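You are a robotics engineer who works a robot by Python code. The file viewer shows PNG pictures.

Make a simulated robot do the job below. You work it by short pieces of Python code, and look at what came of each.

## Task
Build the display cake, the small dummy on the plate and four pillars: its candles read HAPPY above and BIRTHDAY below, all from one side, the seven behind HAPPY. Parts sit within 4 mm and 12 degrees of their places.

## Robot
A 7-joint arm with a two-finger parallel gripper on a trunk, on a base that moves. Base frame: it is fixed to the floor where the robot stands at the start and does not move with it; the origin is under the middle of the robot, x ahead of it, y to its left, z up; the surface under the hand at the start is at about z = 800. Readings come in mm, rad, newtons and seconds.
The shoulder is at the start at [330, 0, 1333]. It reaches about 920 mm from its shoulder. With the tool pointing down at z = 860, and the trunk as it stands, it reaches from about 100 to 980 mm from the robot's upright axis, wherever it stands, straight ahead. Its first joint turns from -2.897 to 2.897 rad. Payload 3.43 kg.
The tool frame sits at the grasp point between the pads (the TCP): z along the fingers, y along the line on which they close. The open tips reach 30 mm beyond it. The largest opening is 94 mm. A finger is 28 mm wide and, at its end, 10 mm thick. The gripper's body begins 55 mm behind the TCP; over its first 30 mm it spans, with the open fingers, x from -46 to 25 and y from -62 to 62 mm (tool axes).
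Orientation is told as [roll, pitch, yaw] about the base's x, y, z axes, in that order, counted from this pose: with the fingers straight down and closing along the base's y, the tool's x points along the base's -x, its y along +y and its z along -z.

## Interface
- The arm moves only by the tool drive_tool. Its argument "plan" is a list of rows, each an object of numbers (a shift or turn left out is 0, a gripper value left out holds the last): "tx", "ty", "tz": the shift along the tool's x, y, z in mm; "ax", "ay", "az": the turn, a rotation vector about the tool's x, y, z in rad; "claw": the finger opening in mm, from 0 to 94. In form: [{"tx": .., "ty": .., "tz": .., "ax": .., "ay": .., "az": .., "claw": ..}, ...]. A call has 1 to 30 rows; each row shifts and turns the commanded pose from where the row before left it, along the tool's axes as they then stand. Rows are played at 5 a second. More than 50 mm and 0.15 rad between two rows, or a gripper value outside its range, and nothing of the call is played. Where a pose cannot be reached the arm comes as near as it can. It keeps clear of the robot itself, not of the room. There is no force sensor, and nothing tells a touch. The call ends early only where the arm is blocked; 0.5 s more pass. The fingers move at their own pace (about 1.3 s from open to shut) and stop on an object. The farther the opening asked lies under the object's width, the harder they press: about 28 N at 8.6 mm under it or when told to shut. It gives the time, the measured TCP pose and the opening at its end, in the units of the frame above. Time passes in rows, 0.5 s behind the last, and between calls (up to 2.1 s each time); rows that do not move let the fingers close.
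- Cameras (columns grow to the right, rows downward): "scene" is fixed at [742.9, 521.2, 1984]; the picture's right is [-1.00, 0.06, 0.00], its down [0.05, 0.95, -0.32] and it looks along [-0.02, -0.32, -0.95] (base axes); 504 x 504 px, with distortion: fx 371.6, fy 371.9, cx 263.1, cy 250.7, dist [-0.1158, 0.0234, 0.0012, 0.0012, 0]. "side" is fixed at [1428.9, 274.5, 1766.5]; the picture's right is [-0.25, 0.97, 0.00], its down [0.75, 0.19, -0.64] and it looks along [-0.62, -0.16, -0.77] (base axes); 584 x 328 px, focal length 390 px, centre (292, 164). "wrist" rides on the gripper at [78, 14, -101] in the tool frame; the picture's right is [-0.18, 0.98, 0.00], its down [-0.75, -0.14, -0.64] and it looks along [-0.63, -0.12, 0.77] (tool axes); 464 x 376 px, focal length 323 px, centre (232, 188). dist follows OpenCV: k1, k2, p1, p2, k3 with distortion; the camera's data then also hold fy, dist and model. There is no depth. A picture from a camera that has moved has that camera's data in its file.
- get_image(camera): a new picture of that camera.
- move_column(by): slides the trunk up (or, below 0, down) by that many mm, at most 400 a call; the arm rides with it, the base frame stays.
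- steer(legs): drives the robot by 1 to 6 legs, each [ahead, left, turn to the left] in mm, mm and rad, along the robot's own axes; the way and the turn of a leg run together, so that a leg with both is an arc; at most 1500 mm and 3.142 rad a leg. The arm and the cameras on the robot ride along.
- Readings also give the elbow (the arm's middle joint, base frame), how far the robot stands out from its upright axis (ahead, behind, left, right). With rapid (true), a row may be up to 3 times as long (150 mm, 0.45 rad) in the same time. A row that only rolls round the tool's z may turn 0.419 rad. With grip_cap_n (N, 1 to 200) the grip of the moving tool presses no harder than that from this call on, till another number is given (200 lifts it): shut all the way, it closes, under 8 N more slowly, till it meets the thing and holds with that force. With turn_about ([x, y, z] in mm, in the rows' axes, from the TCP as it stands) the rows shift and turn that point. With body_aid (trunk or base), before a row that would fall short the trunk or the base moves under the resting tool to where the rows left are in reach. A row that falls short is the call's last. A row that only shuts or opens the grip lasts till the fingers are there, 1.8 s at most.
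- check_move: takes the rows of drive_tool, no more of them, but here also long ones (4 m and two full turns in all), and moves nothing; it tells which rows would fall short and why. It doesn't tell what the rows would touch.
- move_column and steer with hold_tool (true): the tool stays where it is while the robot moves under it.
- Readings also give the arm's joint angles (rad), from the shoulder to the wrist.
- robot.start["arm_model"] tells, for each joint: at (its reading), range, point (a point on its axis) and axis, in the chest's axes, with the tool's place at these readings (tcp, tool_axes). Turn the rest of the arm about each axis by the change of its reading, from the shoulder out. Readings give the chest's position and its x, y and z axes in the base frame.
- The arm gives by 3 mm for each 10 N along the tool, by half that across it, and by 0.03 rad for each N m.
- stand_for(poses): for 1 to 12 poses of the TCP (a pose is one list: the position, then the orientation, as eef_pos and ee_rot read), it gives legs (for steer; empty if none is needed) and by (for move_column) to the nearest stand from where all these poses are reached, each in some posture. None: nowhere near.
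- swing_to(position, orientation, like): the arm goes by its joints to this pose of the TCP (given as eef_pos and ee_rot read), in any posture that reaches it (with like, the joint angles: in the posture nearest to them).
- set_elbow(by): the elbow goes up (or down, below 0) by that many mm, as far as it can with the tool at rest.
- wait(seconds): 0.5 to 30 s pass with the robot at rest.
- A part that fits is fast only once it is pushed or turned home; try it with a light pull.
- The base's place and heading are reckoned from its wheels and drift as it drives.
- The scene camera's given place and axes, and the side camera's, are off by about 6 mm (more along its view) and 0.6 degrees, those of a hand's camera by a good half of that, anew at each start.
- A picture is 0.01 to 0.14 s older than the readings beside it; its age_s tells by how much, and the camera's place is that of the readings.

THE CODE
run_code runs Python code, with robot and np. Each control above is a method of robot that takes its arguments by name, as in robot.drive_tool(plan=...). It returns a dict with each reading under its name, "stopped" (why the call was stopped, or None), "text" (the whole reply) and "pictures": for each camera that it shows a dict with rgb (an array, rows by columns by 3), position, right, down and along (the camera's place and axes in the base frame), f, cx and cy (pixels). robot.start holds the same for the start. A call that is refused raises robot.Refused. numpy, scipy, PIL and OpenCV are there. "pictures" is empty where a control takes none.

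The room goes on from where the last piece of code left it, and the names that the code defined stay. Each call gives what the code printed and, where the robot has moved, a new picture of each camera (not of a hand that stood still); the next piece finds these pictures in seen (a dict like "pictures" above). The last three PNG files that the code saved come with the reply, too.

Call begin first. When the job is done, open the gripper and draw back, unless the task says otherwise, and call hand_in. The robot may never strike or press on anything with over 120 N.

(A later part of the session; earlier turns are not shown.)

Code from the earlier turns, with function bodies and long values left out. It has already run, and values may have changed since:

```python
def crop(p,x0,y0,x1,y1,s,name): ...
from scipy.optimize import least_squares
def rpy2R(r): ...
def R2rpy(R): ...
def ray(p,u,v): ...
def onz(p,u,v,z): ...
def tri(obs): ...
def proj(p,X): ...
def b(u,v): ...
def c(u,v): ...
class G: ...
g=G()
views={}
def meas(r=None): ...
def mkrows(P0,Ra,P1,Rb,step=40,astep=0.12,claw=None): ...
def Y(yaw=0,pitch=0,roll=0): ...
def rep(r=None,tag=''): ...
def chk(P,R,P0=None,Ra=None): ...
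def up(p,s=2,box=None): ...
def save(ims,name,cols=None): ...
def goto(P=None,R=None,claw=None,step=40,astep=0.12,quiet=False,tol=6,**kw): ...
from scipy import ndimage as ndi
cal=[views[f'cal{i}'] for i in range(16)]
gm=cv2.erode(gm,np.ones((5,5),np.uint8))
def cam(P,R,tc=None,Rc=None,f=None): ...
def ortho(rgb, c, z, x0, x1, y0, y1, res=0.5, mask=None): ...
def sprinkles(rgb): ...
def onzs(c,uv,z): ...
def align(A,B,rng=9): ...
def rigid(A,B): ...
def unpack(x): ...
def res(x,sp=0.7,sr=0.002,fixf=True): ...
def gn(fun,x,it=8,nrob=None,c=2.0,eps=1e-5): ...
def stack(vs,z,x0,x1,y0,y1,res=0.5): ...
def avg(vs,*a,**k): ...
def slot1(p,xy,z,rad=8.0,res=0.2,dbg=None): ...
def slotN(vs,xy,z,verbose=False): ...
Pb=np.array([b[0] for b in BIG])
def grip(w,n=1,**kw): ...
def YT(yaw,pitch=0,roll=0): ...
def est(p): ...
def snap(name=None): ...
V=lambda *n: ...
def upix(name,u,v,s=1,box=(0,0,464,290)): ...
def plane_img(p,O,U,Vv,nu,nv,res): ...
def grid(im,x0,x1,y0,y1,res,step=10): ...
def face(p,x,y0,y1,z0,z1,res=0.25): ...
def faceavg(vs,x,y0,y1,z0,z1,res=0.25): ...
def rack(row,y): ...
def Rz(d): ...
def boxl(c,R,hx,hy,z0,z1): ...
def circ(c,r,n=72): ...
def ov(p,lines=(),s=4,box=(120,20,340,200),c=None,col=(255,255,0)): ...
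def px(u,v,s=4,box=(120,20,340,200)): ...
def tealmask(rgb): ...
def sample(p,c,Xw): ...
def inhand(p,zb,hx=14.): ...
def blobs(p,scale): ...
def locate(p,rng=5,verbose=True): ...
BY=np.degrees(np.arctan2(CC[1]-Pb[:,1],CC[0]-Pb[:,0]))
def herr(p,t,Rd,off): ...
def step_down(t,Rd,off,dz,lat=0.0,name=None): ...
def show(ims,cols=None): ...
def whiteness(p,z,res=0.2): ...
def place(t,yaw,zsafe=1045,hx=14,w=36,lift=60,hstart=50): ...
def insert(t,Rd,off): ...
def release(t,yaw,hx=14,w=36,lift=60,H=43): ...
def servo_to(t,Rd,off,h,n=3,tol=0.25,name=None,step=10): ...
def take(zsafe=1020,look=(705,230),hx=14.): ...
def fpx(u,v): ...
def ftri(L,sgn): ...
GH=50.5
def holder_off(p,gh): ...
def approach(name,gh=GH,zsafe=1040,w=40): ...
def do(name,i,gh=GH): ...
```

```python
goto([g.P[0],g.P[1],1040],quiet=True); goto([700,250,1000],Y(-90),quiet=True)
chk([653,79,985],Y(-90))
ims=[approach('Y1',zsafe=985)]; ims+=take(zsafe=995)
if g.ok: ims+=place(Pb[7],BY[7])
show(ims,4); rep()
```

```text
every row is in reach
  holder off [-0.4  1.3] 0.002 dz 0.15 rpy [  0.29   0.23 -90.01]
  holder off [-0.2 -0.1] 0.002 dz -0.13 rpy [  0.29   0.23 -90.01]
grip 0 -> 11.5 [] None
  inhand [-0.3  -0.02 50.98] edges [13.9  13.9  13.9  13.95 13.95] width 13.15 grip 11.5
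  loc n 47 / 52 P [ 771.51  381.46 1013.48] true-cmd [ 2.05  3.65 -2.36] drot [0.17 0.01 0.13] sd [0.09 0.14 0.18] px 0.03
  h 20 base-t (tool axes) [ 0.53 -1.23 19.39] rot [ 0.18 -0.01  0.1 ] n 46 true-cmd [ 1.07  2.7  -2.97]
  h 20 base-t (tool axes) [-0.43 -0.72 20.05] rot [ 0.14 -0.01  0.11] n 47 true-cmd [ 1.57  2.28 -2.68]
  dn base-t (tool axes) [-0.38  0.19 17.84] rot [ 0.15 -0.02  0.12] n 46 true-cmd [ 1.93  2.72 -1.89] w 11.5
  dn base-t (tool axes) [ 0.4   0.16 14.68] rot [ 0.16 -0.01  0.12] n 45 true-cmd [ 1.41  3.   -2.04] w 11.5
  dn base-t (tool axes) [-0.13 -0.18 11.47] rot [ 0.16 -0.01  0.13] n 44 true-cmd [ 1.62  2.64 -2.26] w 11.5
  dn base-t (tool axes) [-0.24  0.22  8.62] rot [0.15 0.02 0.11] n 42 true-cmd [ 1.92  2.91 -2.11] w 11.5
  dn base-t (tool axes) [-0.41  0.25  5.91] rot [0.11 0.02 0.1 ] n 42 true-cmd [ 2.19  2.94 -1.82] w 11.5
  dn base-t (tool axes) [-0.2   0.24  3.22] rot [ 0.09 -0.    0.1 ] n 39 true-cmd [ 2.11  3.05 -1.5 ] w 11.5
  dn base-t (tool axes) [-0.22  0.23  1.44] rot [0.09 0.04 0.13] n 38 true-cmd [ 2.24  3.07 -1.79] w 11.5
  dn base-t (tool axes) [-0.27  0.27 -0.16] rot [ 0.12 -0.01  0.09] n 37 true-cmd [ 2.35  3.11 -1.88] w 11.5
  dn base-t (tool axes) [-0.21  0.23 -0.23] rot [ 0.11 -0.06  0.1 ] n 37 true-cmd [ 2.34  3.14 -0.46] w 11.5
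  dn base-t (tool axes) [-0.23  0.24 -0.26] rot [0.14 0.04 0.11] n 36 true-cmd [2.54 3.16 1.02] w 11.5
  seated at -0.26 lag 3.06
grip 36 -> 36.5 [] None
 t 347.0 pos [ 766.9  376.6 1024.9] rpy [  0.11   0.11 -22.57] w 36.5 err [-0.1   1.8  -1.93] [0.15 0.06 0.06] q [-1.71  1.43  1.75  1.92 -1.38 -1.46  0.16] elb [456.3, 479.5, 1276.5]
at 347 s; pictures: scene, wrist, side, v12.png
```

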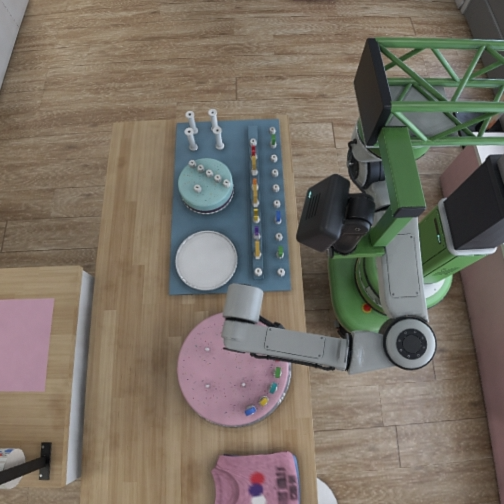

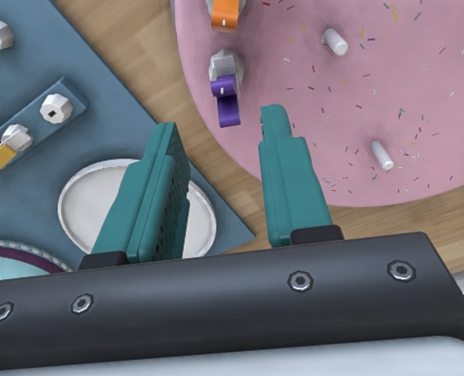

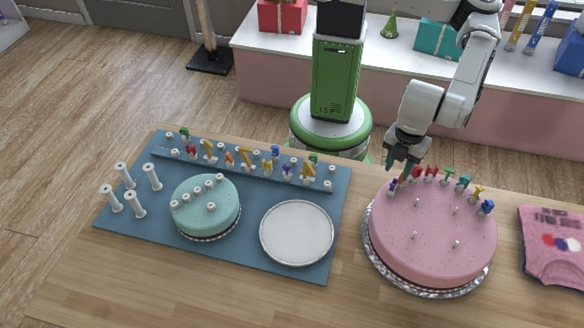

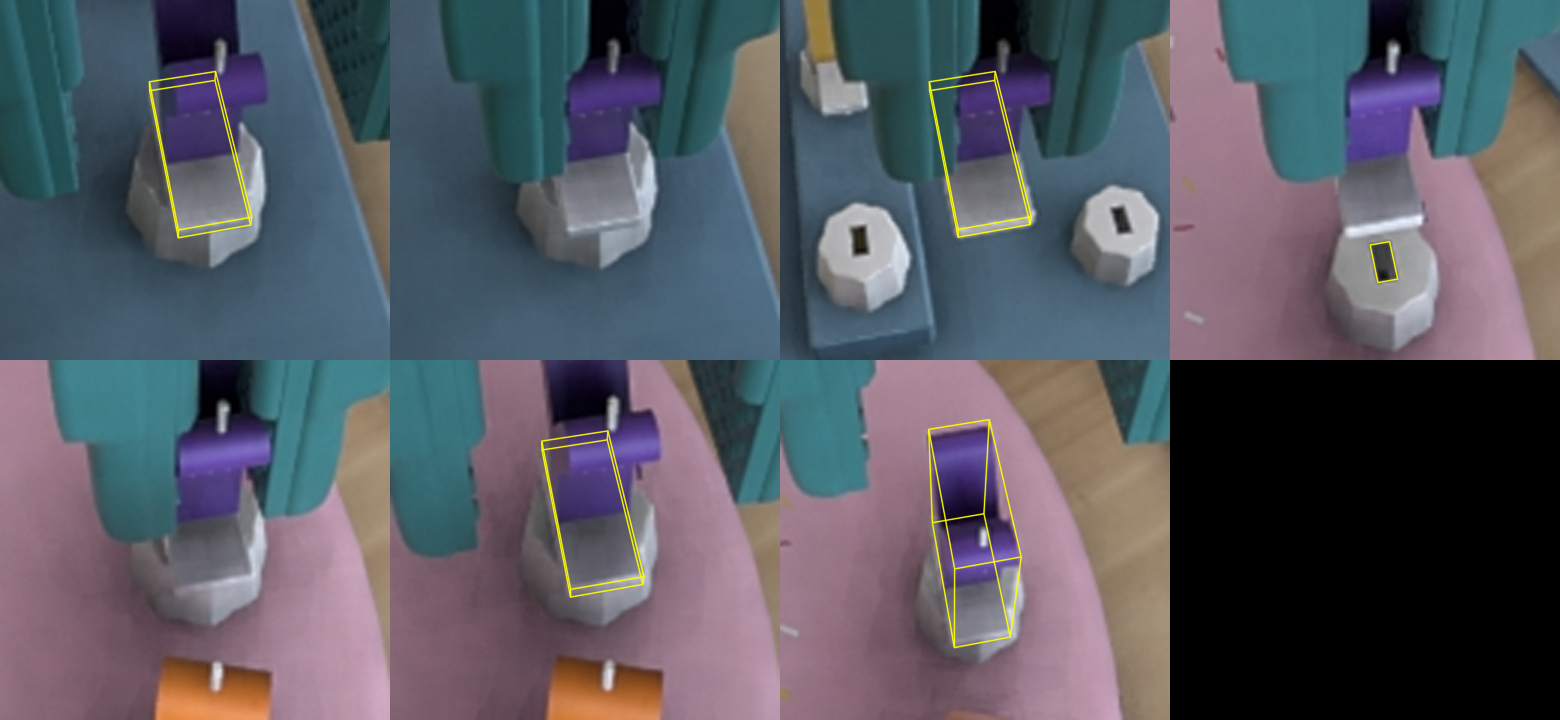

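```python
goto([g.P[0],g.P[1],1050],quiet=True); goto([660,490,1040],YT(7,-20),claw=94); p=snap('front1')
show([up(p,3,(0,0,464,290))])
def axis_obs(p,xy,z0,z1,half,fn):
    c=p['c']; d=np.array(xy)-c['position'][:2]; d/=np.linalg.norm(d); n=np.array([-d[1],d[0],0])
    s=np.arange(-half,half,0.05); zs=np.linspace(z0,z1,12)
    Xw=np.r_[xy,0]+s[None,:,None]*n+zs[:,None,None]*np.array([0,0,1.])
    uv=proj(c,Xw.reshape(-1,3)); m=p.get('gm',gm)
    if uv.min()<1 or uv[:,0].max()>462 or uv[:,1].max()>374 or not m[uv[:,1].astype(int),uv[:,0].astype(int)].all(): return None
    f=fn(sample(p,c,Xw)).mean(0); dd=ndi.gaussian_filter1d(f,4,order=1); h=len(s)//2
    a=s[np.argmax(dd[:h])]; b=s[h+np.argmin(dd[h:])]
    return n[:2],(a+b)/2+n[:2]@xy,b-a
PEG=[]
for xy in [(889.3,545.4),(888.3,445.4),(789.3,546.4),(788.3,446.4)]:
    o=[axis_obs(p,np.array(xy),908,918,7,lambda I:I[...,1]) for p in cal]; o=[k for k in o if k is not None and 5<k[2]<9]
    A=np.array([k[0] for k in o]);b=np.array([k[1] for k in o]); s=np.linalg.lstsq(A,b,rcond=None)[0]
    print(s,len(o),np.std(A@s-b).round(2),np.median([k[2] for k in o])); PEG.append(s)
PEG=np.array(PEG); print(PEG.mean(0),[np.linalg.norm(PEG[i]-PEG[j]) for i,j in((0,1),(2,3),(0,2),(1,3))])
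pp=[[(629,688),(1076,733),(178,949)],[(700,645),(1104,657),(263,938)],[(774,698),(1200,665),(296,1017)],[(713,779),(1215,755),(187,1056)]]
PIL=[]
for q in pp:
    X,e=tri([upix('pi0',q[0][0]-464,q[0][1]-580),upix('pi1',q[1][0]-928,q[1][1]-580),upix('pi2',q[2][0],q[2][1]-870)]); print(X,e); PIL.append(X)
PIL=np.array(PIL)
p=views['pi0']; ims=[]
for X in PIL:
    d=X[:2]-p['c']['position'][:2]; d/=np.linalg.norm(d); n=np.array([-d[1],d[0],0])
    im,_=plane_img(p,np.r_[X[:2],950]+25*n,-n,[0,0,-1],250,850,0.2); ims.append(grid(im,780,950,-25,25,0.2))
ims+= [grid(avg(V('pi0','pi1','pi2'),PIL[:,2].mean(),X[0]-25,X[0]+25,X[1]-25,X[1]+25,0.2),-25,25,-25,25,0.2) for X in PIL[2:]]
show(ims)
```

```text
t 349.3 pos [ 661.8  492.6 1038.2] rpy [  0.23 -20.23   6.82] w 94.0 err [ 1.8  2.6 -1.8] [ 0.24 -0.2  -0.1 ] q [-2.27  1.32  1.68  1.94 -1.37 -1.22  0.2 ] elb [269.5, 412.5, 1240.6] 
[889.12 545.54] 9 0.1 7.949999999999972
[887.68 445.2 ] 10 0.33 7.424999999999974
[788.84 546.32] 12 0.5 8.049999999999972
[787.75 446.39] 10 0.37 7.999999999999972
[838.35 495.86] [np.float64(100.34594834835187), np.float64(99.94222102052112), np.float64(100.27384770453536), np.float64(99.93706959070387)]
[ 949.63 -300.31  907.64] [0.36, 1.11, 1.23]
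[ 949.56 -375.68  908.13] [0.6, 0.23, 0.68]
[ 866.81 -379.68  908.3 ] [0.1, 0.07, 0.07]
[ 850.02 -299.    908.48] [0.7, 0.95, 0.81]
at 349 s; pictures: scene, wrist, side, v13.png, v14.png
```

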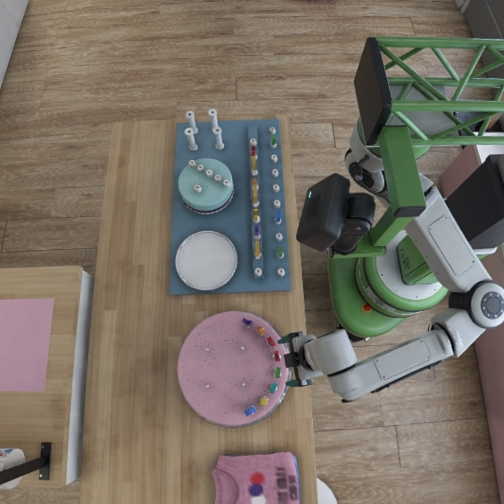

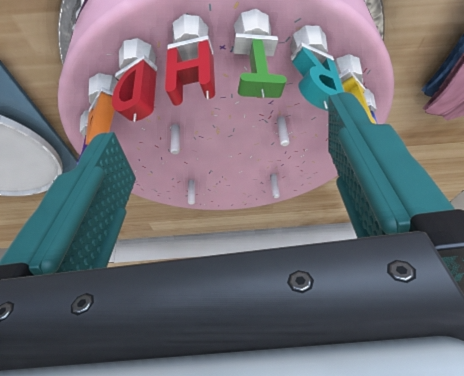

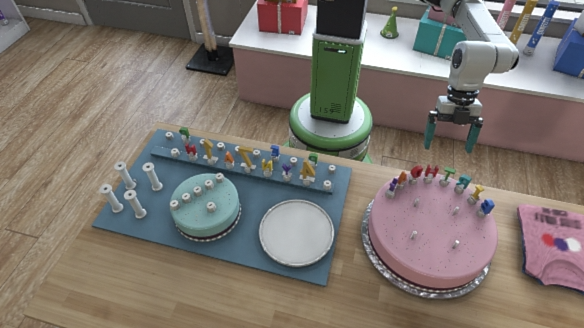

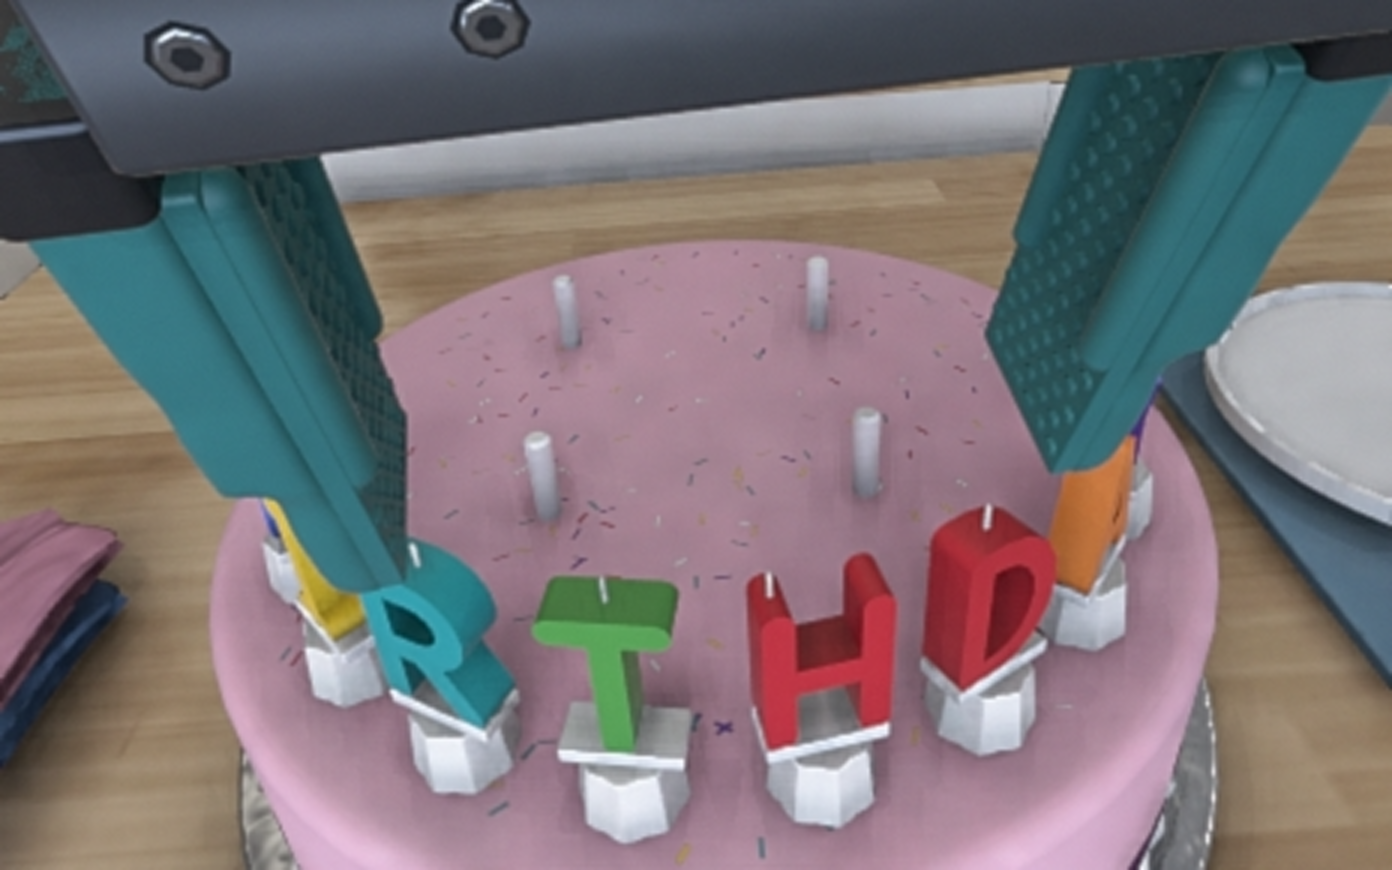

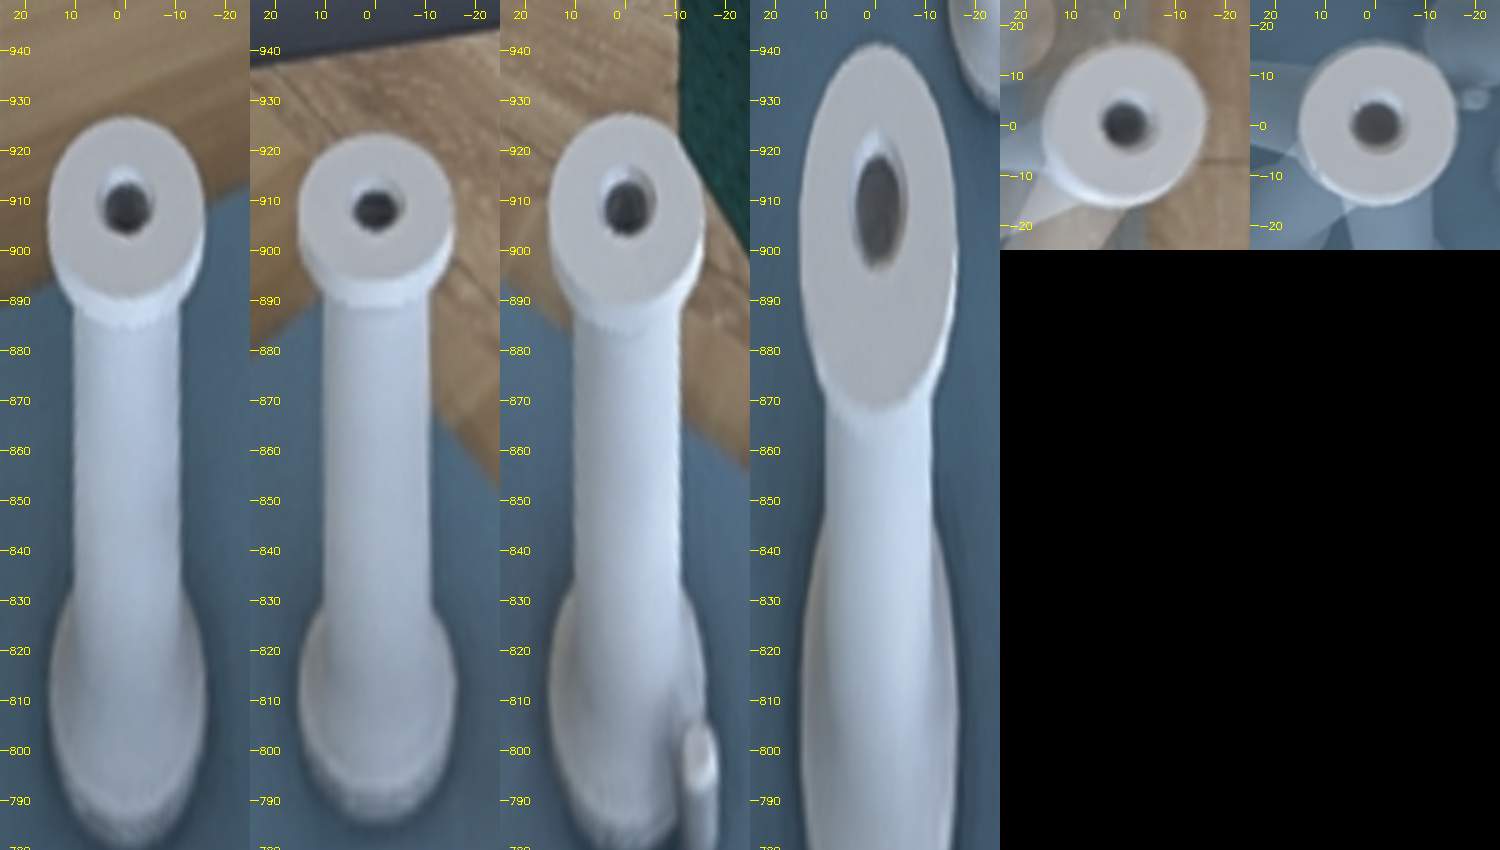

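```python
PC=PEG.mean(0)+[0.05,0.05]
PEGS=[np.r_[PC+(Rz(-0.57)@np.array([a,b,0]))[:2],898.0] for a,b in((50,50),(50,-50),(-50,50),(-50,-50))]
print(np.array(PEGS))
def hole1(p,xy,z,rad=9,res=0.2,c=None):
    im=ortho(p['rgb'],c or p['c'],z,xy[0]-12,xy[0]+12,xy[1]-12,xy[1]+12,res)
    ii,jj=np.mgrid[:im.shape[0],:im.shape[1]]; Xw=xy[0]+12-ii*res; Yw=xy[1]+12-jj*res
    disk=np.hypot(Xw-xy[0],Yw-xy[1])<rad; gr=im.astype(np.float32).mean(2); hi=np.median(gr[disk]); lo=np.percentile(gr[disk],3)
    lab,k=ndi.label((gr<(hi+lo)/2)&disk); sz=ndi.sum(np.ones_like(gr),lab,range(1,k+1)); b=lab==np.argmax(sz)+1
    return np.array([Xw[b].mean(),Yw[b].mean()]),b.sum()*res*res
def circle_fit(p,c,cen,r,a0,a1,fn,w=2.5,n=40,sign=-1,fixr=None,it=2):
    cen=np.array(cen,float)
    for k in range(it):
        an=np.radians(np.linspace(a0,a1,n)); U=np.c_[np.cos(an),np.sin(an),0*an]; s=np.arange(r-w,r+w,0.05)
        I=fn(sample(p,c,cen+U[:,None,:]*s[None,:,None])); d=sign*ndi.gaussian_filter1d(I,5,axis=1,order=1)
        j=d.argmax(1); E=cen[:2]+U[:,:2]*s[j][:,None]; ok=(j>3)&(j<len(s)-4)
        f=lambda v:np.hypot(*(E[ok]-v[:2]).T)-(fixr or v[2])
        so=least_squares(f,np.r_[cen[:2],r],loss='soft_l1',f_scale=0.15); cen[:2]=so.x[:2]; r=fixr or so.x[2]
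    return cen,r,np.median(np.abs(so.fun)),ok.sum()
ZC=17.  # the top flange's middle, along the tool's z
def pil_approach(k,yaw,tilt):
    top=np.r_[PIL[k][:2],909.5]; Rg=YT(yaw,-tilt); g.Rg=Rg; g.tilt=tilt; g.top=top
    Pg=top-[0,0,2]-Rg@[0,0,ZC]
    if g.P[2]<1079: goto([g.P[0],g.P[1],1080],quiet=True)
    goto([800,min(g.P[1],250),1080],Rg,claw=56,quiet=True)
    goto(Pg+[0,0,100]); goto(Pg+[0,0,35]-g.bias,quiet=True); zs=[meas()[0][2]-g.P[2]]
    for dzz in (35,0,0):
        p=snap(); c=cam(np.array([0,0,g.P[2]+np.mean(zs)]),p['Re']); want=top[:2]-Pg[:2]
        h,A=hole1(p,want,908.5,c=c); d=h-want; print('  hole off',d,'area',round(A,1),'z err',np.mean(zs).round(2))
        assert 30<A<100
        if dzz==0 and np.abs(d).max()<0.7: break
        goto([g.P[0]+d[0],g.P[1]+d[1],Pg[2]-np.mean(zs)],step=10,quiet=True); zs.append(meas()[0][2]-g.P[2])
    p=snap(); g.zs=zs; rep()
    c=cam(np.array([0,0,g.P[2]+np.mean(zs)]),p['Re'])
    return ov(p,[circ(np.r_[want,909.5],15.5),circ(np.r_[want,809.5],15.5)],c=c,s=3,box=(130,0,320,220))
goto([700,490,1080],Y(0),quiet=True)
show([pil_approach(3,-20,0)])
```

```text
[[888.89 545.41 898.  ]
 [887.9  445.42 898.  ]
 [788.9  546.41 898.  ]
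 [787.9  446.41 898.  ]]
EXTRA ["stopped in row 6: the arm was blocked (arm near the robot's body); the commanded pose is now the measured one"]
time_s: 352.2
eef_pos: [763.6, 344.8, 1078.2]
ee_rot: [0.006, 0.0, -0.213]
width: 56.1
joint angles: [-1.691, 1.525, 1.658, 2.035, -1.487, -1.515, -0.138]
elbow: [461.8, 484.4, 1309.4]
joints allow a turn about the tool's z of: [2.793, -2.967]
trunk travel left (down, up): [-525.0, 85.0]
robot x, y, heading: [142.1, 114.4, 0.003]
stands out: [685.0, 449.0, 439.0, 347.0]
chest position: [471.4, 109.5, 1325.2]
chest axes: [[1.0, -0.0009, -0.0005], [0.0009, 1.0, 0.0], [0.0005, 0.0, 1.0]]
stopped in row 6: the arm was blocked (arm near the robot's body); the commanded pose is now the measured one
Traceback (most recent call last):
  File "code44", line 37, in <module>
    show([pil_approach(3,-20,0)])
          ~~~~~~~~~~~~^^^^^^^^^
  File "code44", line 25, in pil_approach
    goto([800,min(g.P[1],250),1080],Rg,claw=56,quiet=True)
    ~~~~^^^^^^^^^^^^^^^^^^^^^^^^^^^^^^^^^^^^^^^^^^^^^^^^^^
  File "code7", line 11, in goto
    print(r['text']); g.P,g.R=meas(r); raise RuntimeError('stopped')
                                       ^^^^^^^^^^^^^^^^^^^^^^^^^^^^^
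RuntimeError: stopped
at 352 s; pictures: scene, wrist, side
```

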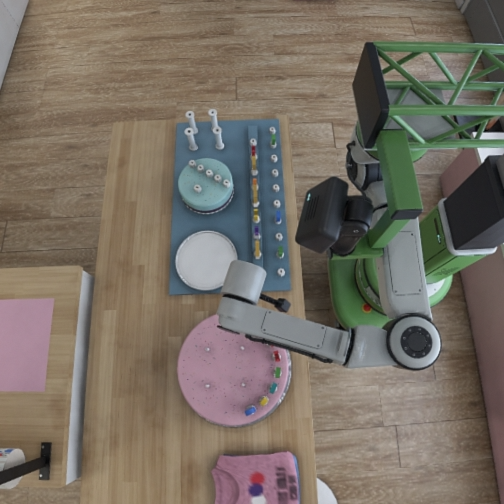

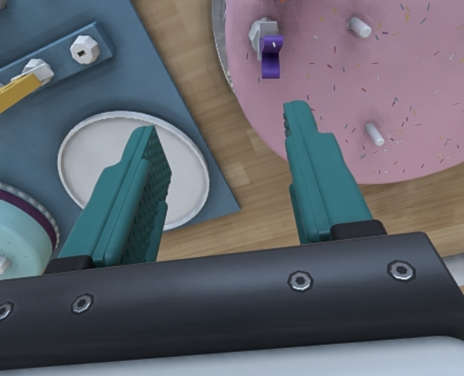

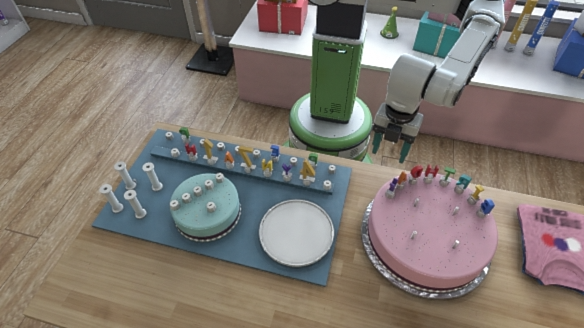

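```python
g.P,g.R=meas()
def chkpath(pts,verbose=True):
    P,R=g.P,g.R; rows=[]
    for Pn,Rn in pts:
        Pn=np.array(Pn,float); rows+=mkrows(P,R,Pn,Rn,1e4,1e4) if np.allclose(R,Rn,atol=1e-3) else mkrows(P,R,Pn,Rn,150,0.5); P,R=Pn,Rn
    r=robot.check_move(plan=rows); 
    if verbose: print(len(rows),r['text'])
    return r
chk([800,250,1080],Y(-20))
chk([800,250,1040],Y(-20))
chkpath([([880,345,1078],Y(0)),([880,-300,1078],Y(0))])
chkpath([([880,345,1140],Y(0)),([880,-300,1140],Y(0))])
chkpath([([822,496,1200],Y(-90))])
S2=robot.get_image(camera='scene')['pictures']['scene']; crop(S2,270,30,504,380,4,'hd.png')
```

```text
every row is in reach
every row is in reach
2 every row is in reach
2 every row is in reach
3 every row is in reach
at 352 s; pictures: scene, wrist, side, hd.png
```

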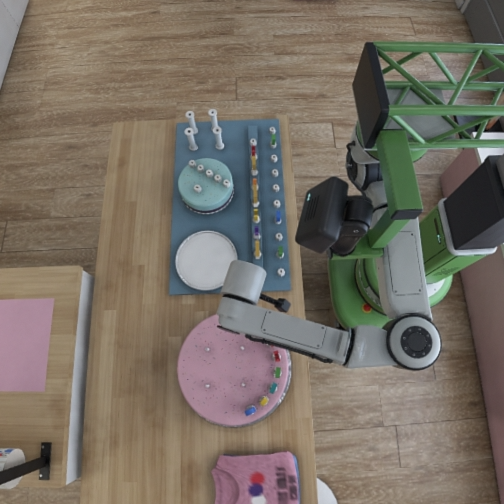

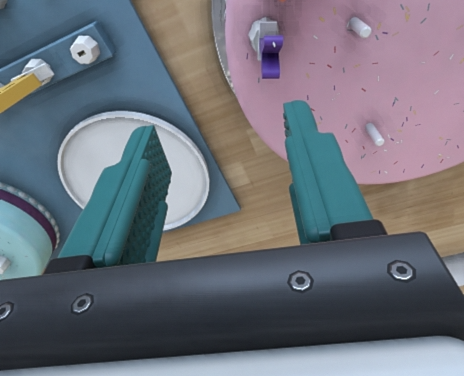

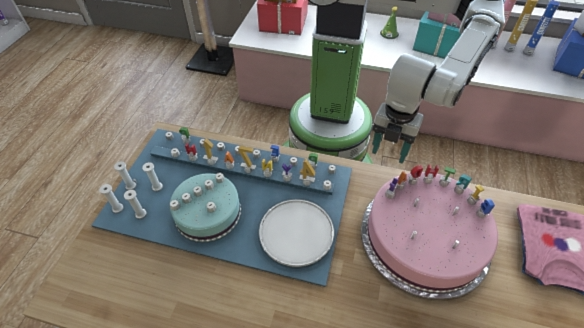

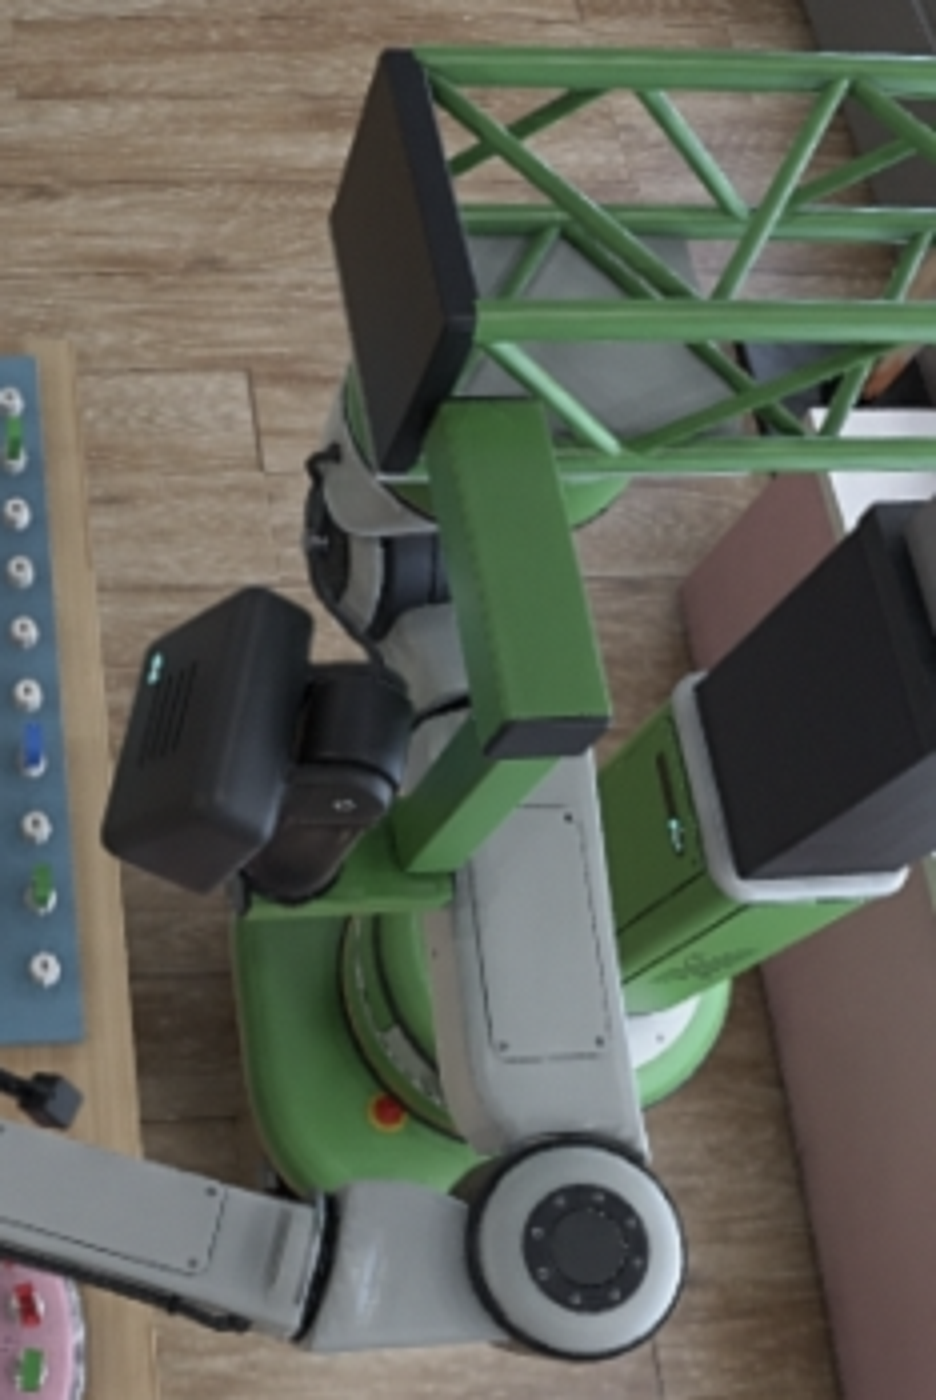

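```python
goto([790,380,1050],Y(-12))
r=robot.set_elbow(by=-100); g.last=r; print(r['text']); rep()
def pil_approach(k,yaw,tilt):
    top=np.r_[PIL[k][:2],909.5]; Rg=YT(yaw,-tilt); g.Rg=Rg; g.tilt=tilt; g.top=top
    Pg=top-[0,0,2]-Rg@[0,0,ZC]
    goto(Pg+[0,0,100],Rg,claw=56); goto(Pg+[0,0,35]-g.bias,quiet=True); zs=[meas()[0][2]-g.P[2]]
    for dzz in (35,0,0):
        p=snap(); c=cam(np.array([0,0,g.P[2]+np.mean(zs)]),p['Re']); want=top[:2]-Pg[:2]
        h,A=hole1(p,want,908.5,c=c); d=h-want; print('  hole off',d,'area',round(A,1),'z err',np.mean(zs).round(2))
        assert 30<A<100
        if dzz==0 and np.abs(d).max()<0.7: break
        goto([g.P[0]+d[0],g.P[1]+d[1],Pg[2]-np.mean(zs)],step=10,quiet=True); zs.append(meas()[0][2]-g.P[2])
    p=snap(); g.zs=zs; rep()
    c=cam(np.array([0,0,g.P[2]+np.mean(zs)]),p['Re'])
    return ov(p,[circ(np.r_[want,909.5],15.5),circ(np.r_[want,809.5],15.5)],c=c,s=3,box=(130,0,320,220))
goto([860,280,1030],Y(-20)); g.bias=np.zeros(3)
show([pil_approach(3,-20,0)])
```

```text
t 353.1 pos [ 788.6  382.  1050.9] rpy [  0.23   0.   -12.09] w 56.1 err [-1.4  2.   0.9] [ 0.22 -0.05 -0.09] q [-1.66  1.48  1.7   1.87 -1.45 -1.47 -0.02] elb [474.7, 480.8, 1293.3] 
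time_s: 354.2
eef_pos: [788.8, 382.3, 1051.2]
ee_rot: [-0.004, -0.001, -0.212]
width: 56.1
joint angles: [-1.672, 1.189, 1.457, 1.876, -1.236, -1.782, 0.066]
elbow: [473.6, 458.7, 1198.7]
trunk travel left (down, up): [-528.0, 82.0]
robot x, y, heading: [142.0, 114.5, 0.003]
stands out: [698.0, 450.0, 428.0, 347.0]
chest position: [471.4, 112.0, 1331.9]
chest axes: [[1.0, -0.0004, -0.0001], [0.0004, 1.0, -0.0001], [0.0001, 0.0001, 1.0]]
 t 354.2 pos [ 788.8  382.3 1051.2] rpy [ -0.23  -0.06 -12.15] w 56.1 err [-1.2  2.3  1.2] [-0.24 -0.01 -0.15] q [-1.67  1.19  1.46  1.88 -1.24 -1.78  0.07] elb [473.6, 458.7, 1198.7] 
 t 355.5 pos [ 858.4  281.5 1029.8] rpy [ -0.11  -0.11 -19.88] w 56.1 err [-1.6  1.5 -0.2] [-0.15 -0.07  0.12] q [-1.38  1.2   1.52  1.84 -1.23 -1.71 -0.08] elb [572.4, 443.4, 1199.6] 
 t 359.2 pos [ 851.2 -298.6 1025.7] rpy [ -0.11  -0.17 -19.88] w 56.1 err [1.18 0.4  1.2 ] [-0.17 -0.12  0.12] q [ 0.12  1.23  1.37  1.3  -1.18 -1.66 -1.02] elb [815.4, 33.7, 1216.2] 
  hole off [-2.64 -2.  ] area 69.0 z err -2.3
  hole off [-0.57  0.66] area 65.9 z err -1.8
 t 361.3 pos [ 849.  -299.6  925.5] rpy [ -0.11  -0.17 -19.88] w 56.1 err [ 1.62  1.4  -1.3 ] [-0.17 -0.12  0.12] q [ 0.15  1.1   1.44  1.18 -1.09 -1.51 -0.97] elb [792.7, 22.8, 1172.2]
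at 361 s; pictures: scene, wrist, side, v15.png
```

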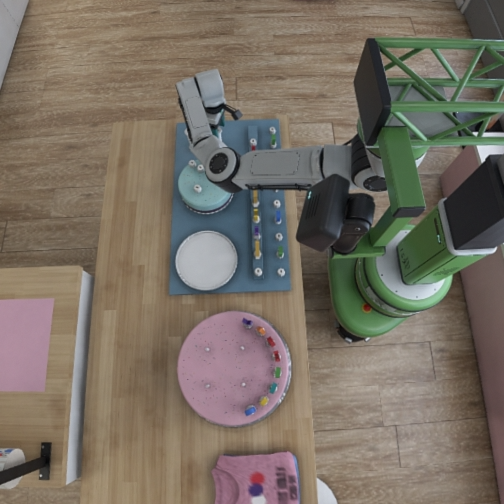

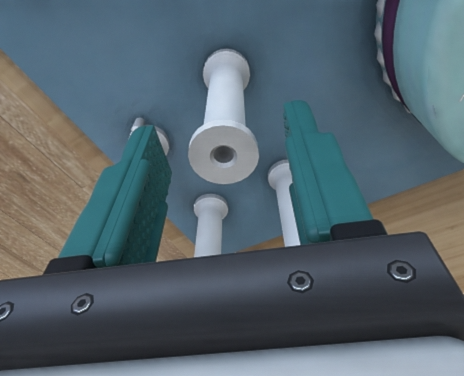

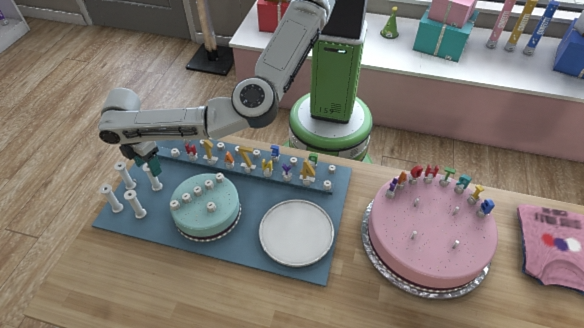

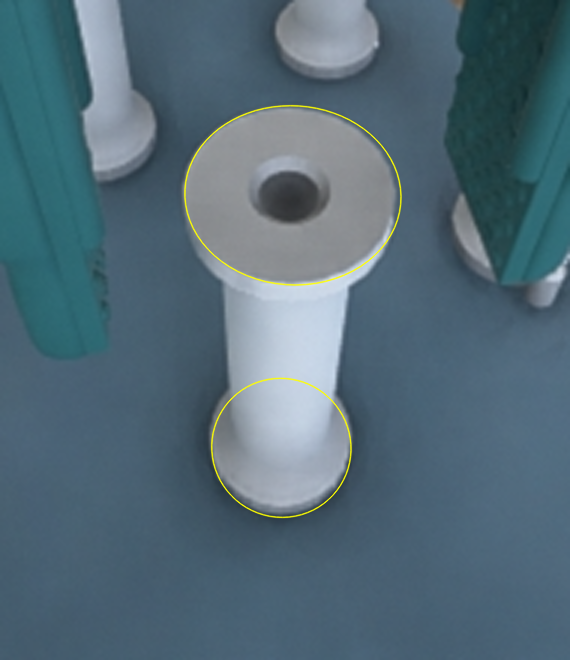

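```python
def pil_inhand(p,ztop):
    # frame V: world axes, origin at the TCP, nominal tool orientation
    c=cam(np.zeros(3),g.Rg); T=g.Rg@[0,0,ZC]; T[2]=ztop
    h,A=hole1(p,T[:2],ztop-1,c=c); a=np.degrees(np.arctan2(*(c['position']-T)[1::-1]))
    B,r,e,n=circle_fit(p,c,np.r_[h,ztop-100],15.5,a-70,a+70,lambda I:I[...,0],w=4,it=3)
    Tn,r2,e2,n2=circle_fit(p,c,np.r_[h,ztop],15.5,a+180-40,a+180+40,lambda I:I[...,0],w=2,fixr=15.5)
    print('  top(hole)',h,'top(far arc)',Tn,round(e2,2),'base',B,'r',round(r,2),'res',round(e,2),n)
    g.off=g.Rg.T@B; g.offT=g.Rg.T@np.r_[h,ztop]
    return ov(p,[circ(np.r_[h,ztop],15.5),circ(B,r)],c=c,s=3,box=(130,0,320,220))
def pil_take(look=(795,-290)):
    grip(0); g.zs.append(meas()[0][2]-g.P[2]); g.ztop=909.5-(g.P[2]+np.mean(g.zs)); a=ov(snap(),s=3,box=(130,0,320,220))
    assert 27<g.last['width']<34
    goto(g.P+[0,0,30],step=4,quiet=True); goto(g.P+[0,0,90],quiet=True)
    b=g.Rg@[0,0,ZC]; goto([look[0]-b[0],look[1]-b[1],g.P[2]]); p=snap('pil_air')
    return [a,pil_inhand(p,g.ztop)]
show(pil_take())
```

```text
grip 0 -> 30.7 [] None
 t 366.5 pos [ 795.8 -288.7 1046.3] rpy [ -0.11  -0.17 -19.88] w 30.7 err [ 0.8  1.3 -0.5] [-0.17 -0.12  0.12] q [ 0.1   1.23  1.39  1.51 -1.21 -1.72 -1.2 ] elb [815.1, 39.7, 1216.2] 
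  top(hole) [-0.47  0.57] top(far arc) [  0.68   1.02 -15.63] 0.66 base [   0.34    0.22 -115.63] r 15.36 res 0.05 40
at 367 s; pictures: scene, wrist, side, v16.png
```

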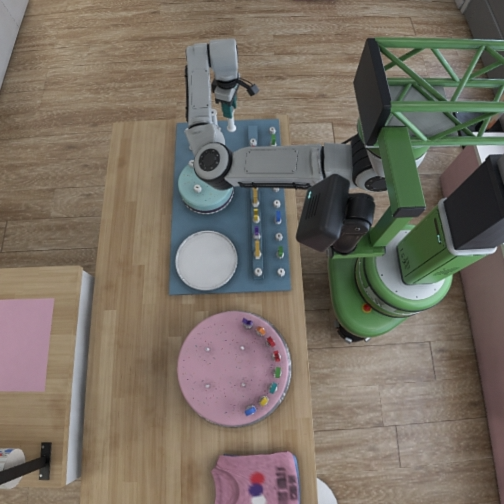

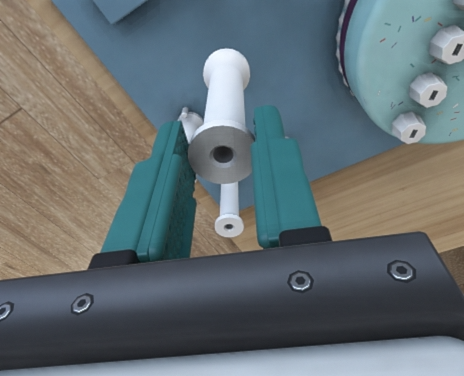

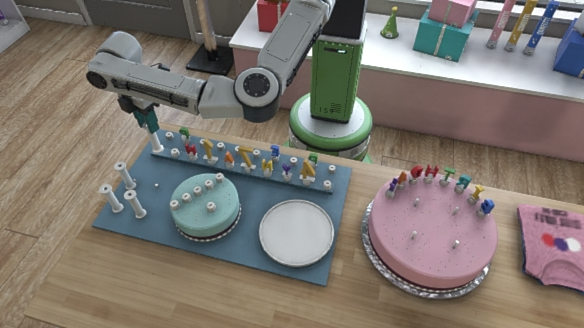

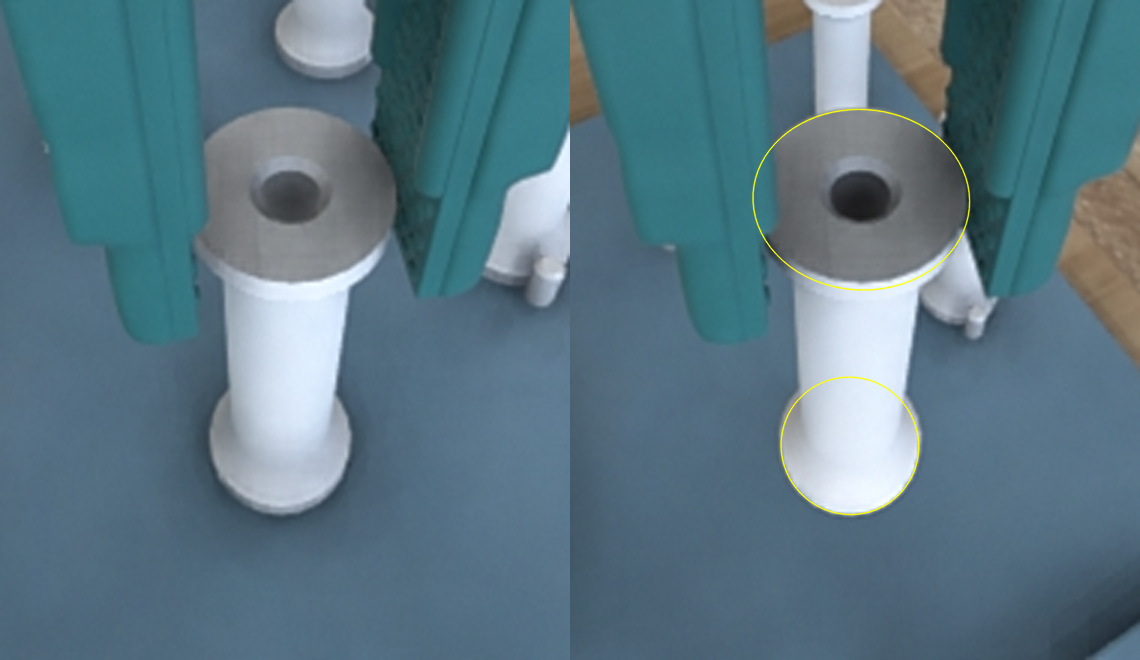

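```python
def pil_carry(k,yaw,via):
    t=PEGS[k]; Rd=YT(yaw,-g.tilt); g.t=t; g.Rd=Rd; off=g.off
    def at(xy,zb,R): return np.r_[xy,zb]-R@off
    goto(at((860,-250),960,g.R),quiet=True); goto(at((880,280),960,Rd),Rd)
    for v in via: goto(at(v,965,Rd),quiet=True)
    goto(at(t[:2],965,Rd)); g.p=snap(); locate(g.p); assert g.p['n']>=6
    pil_recheck(g.p)
    servo_to(t,Rd,g.off,36,n=3,tol=0.35)
    return ov(g.p,[circ(t,3.8),circ(t+[0,0,28],3.8),(circ(g.p['Pl']+g.p['Rl']@g.off,15.4),(0,255,0))],s=3,box=(130,0,320,220))
def pil_recheck(p):
    c=cam(np.zeros(3),g.Rd); B0=g.Rd@g.off; a=np.degrees(np.arctan2(*(c['position']-B0)[1::-1]))
    B,r,e,n=circle_fit(p,c,B0,15.4,a-70,a+70,lambda I:I[...,1],w=2.5,it=3)
    print('  recheck base shift',B-B0,'r',round(r,2),'res',round(e,2),n)
show([pil_carry(2,0,[(860,400),(840,496)])])
```

```text
t 370.8 pos [ 877.4  282.2 1074.7] rpy [ 0.06  0.17 -0.11] w 30.6 err [-2.35  2.52 -0.93] [ 0.06  0.17 -0.11] q [-1.32  1.37  1.54  1.8  -1.38 -1.65 -0.47] elb [596.5, 453.5, 1263.8] 
 t 374.0 pos [ 786.5  548.2 1079.8] rpy [ 0.11  0.06 -0.11] w 30.6 err [-2.15  2.11 -0.83] [ 0.11  0.06 -0.11] q [-1.69  1.44  1.52  1.41 -1.43 -1.6   0.29] elb [464.7, 481.7, 1282.4] 
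  loc n 54 / 57 P [ 787.08  548.52 1079.85] true-cmd [-1.57  2.43 -0.78] drot [ 0.1   0.1  -0.03] sd [0.18 0.18 0.15] px 0.05
  recheck base shift [ 0.02 -0.01  0.  ] r 15.3 res 0.05 40
  h 36 base-t (tool axes) [ 0.09 -0.47 35.96] rot [0.03 0.12 0.04] n 50 true-cmd [-1.62  2.1  -0.82]
  h 36 base-t (tool axes) [-0.14 -0.29 35.36] rot [0.05 0.12 0.04] n 54 true-cmd [-1.46  1.95 -1.45]
at 376 s; pictures: scene, wrist, side, v17.png
```

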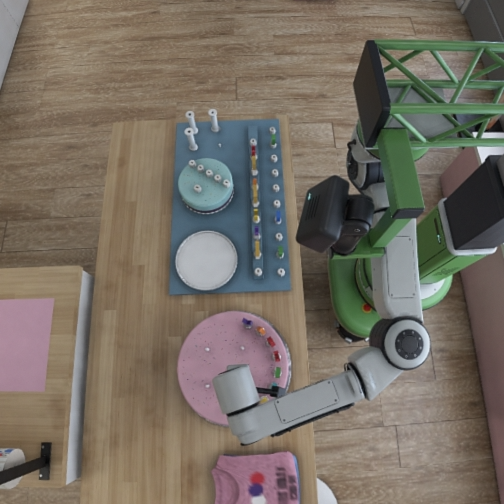

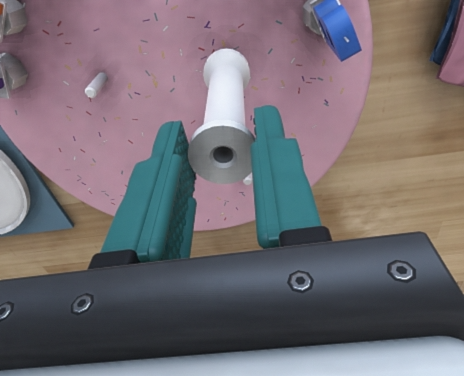

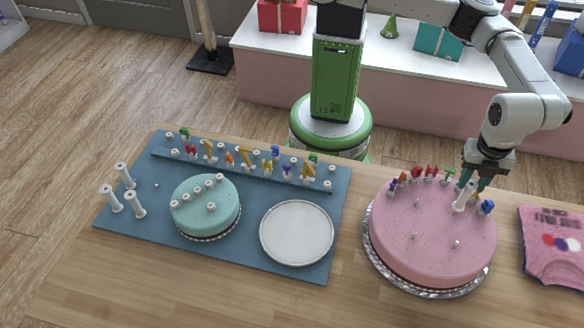

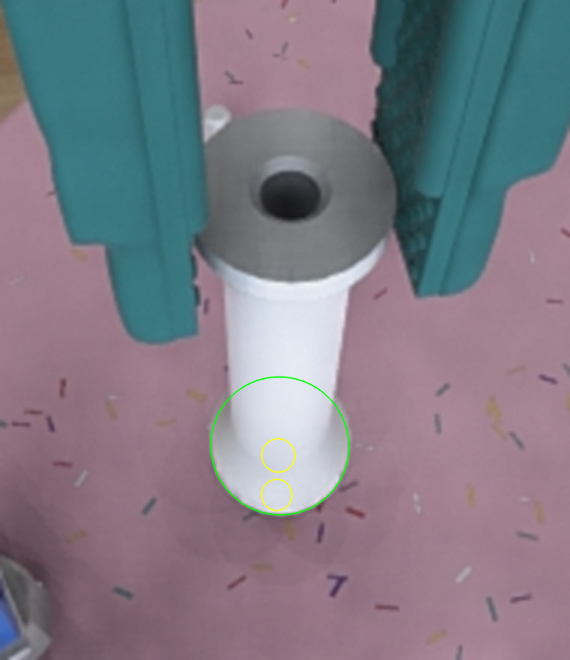

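```python
def pil_insert():
    t,Rd,off=g.t,g.Rd,g.off; z_ref=[(g.p['Pl']-g.P)[2]]
    for k in range(22):
        e,_=herr(g.p,t,Rd,off); dz=3 if e[2]>20 else (5 if e[2]>8 else (3 if e[2]>4.5 else 1.5))
        e=step_down(t,Rd,off,dz,0.4 if e[2]>28 else 0.3); lag=(g.p['Pl']-g.P)[2]-np.median(z_ref)
        if e[2]>3: 
            if lag>2.0:
                show([ov(g.p,s=3,box=(130,0,320,220))]); goto(g.P+[0,0,5],quiet=True); g.p=snap(); locate(g.p); raise RuntimeError('early contact')
            z_ref.append((g.p['Pl']-g.P)[2])
        elif lag>1.7: break
        if e[2]<-3: show([ov(g.p,s=3,box=(130,0,320,220))]); raise RuntimeError('no seat')
    print('  seated at',round(e[2],2),'lag',round(lag,2)); g.lag=lag; pil_recheck(g.p)
    return ov(g.p,[circ(t,15.4),circ(t+[0,0,100],15.5)],s=3,box=(130,0,320,220))
def pil_release():
    t=g.t; goto(g.P+[0,0,max(0,g.lag-0.8)],quiet=True); grip(56)
    p=snap(); locate(p,verbose=False); a=ov(p,[circ(t,15.4),circ(t+[0,0,100],15.5)],s=3,box=(130,0,320,220))
    goto(g.P+[0,0,45],step=15); p=snap(); locate(p,verbose=False)
    return [a,ov(p,[circ(t,15.4),circ(t+[0,0,100],15.5)],s=3,box=(130,0,320,220))]
a=pil_insert(); show([a])
```

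```text
dn base-t (tool axes) [-0.26  0.43 32.53] rot [0.03 0.11 0.06] n 53 true-cmd [-1.29  2.61 -1.28] w 30.6
  dn base-t (tool axes) [-0.58 -0.33 29.52] rot [0.01 0.16 0.04] n 51 true-cmd [-0.77  2.06 -1.29] w 30.6
  dn base-t (tool axes) [ 0.12 -0.37 25.75] rot [0.03 0.21 0.04] n 53 true-cmd [-1.14  1.84 -2.06] w 30.6
  dn base-t (tool axes) [-0.11 -0.23 24.02] rot [-0.02  0.18  0.04] n 53 true-cmd [-1.02  1.98 -0.79] w 30.6
  dn base-t (tool axes) [ 0.01 -0.35 20.48] rot [0.12 0.19 0.05] n 51 true-cmd [-1.07  1.51 -1.33] w 30.6
  dn base-t (tool axes) [ 0.69 -0.12 17.95] rot [0.01 0.14 0.04] n 50 true-cmd [-1.85  1.85 -0.86] w 30.6
  dn base-t (tool axes) [-0.15 -0.14 12.9 ] rot [0.07 0.19 0.03] n 51 true-cmd [-1.13  1.68 -0.9 ] w 30.6
  dn base-t (tool axes) [-0.32 -0.01  7.86] rot [0.05 0.23 0.04] n 50 true-cmd [-0.84  1.8  -0.94] w 30.6
  dn base-t (tool axes) [-0.28 -0.33  4.91] rot [0.11 0.21 0.04] n 52 true-cmd [-0.8   1.35 -0.89] w 30.6
  dn base-t (tool axes) [-0.34 -0.11  1.99] rot [0.02 0.22 0.03] n 50 true-cmd [-0.65  1.66 -0.82] w 30.6
  dn base-t (tool axes) [-0.37 -0.03  1.85] rot [-0.02  0.19  0.04] n 50 true-cmd [-0.56  1.78  0.55] w 30.6
  dn base-t (tool axes) [-0.26 -0.02  1.83] rot [ 0.18 -0.03  0.05] n 49 true-cmd [-1.02  1.39  2.02] w 30.6
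  seated at 1.83 lag 3.13
  recheck base shift [ 1.69 -0.43  0.  ] r 16.06 res 0.09 40
at 387 s; pictures: scene, wrist, side, v18.png
```

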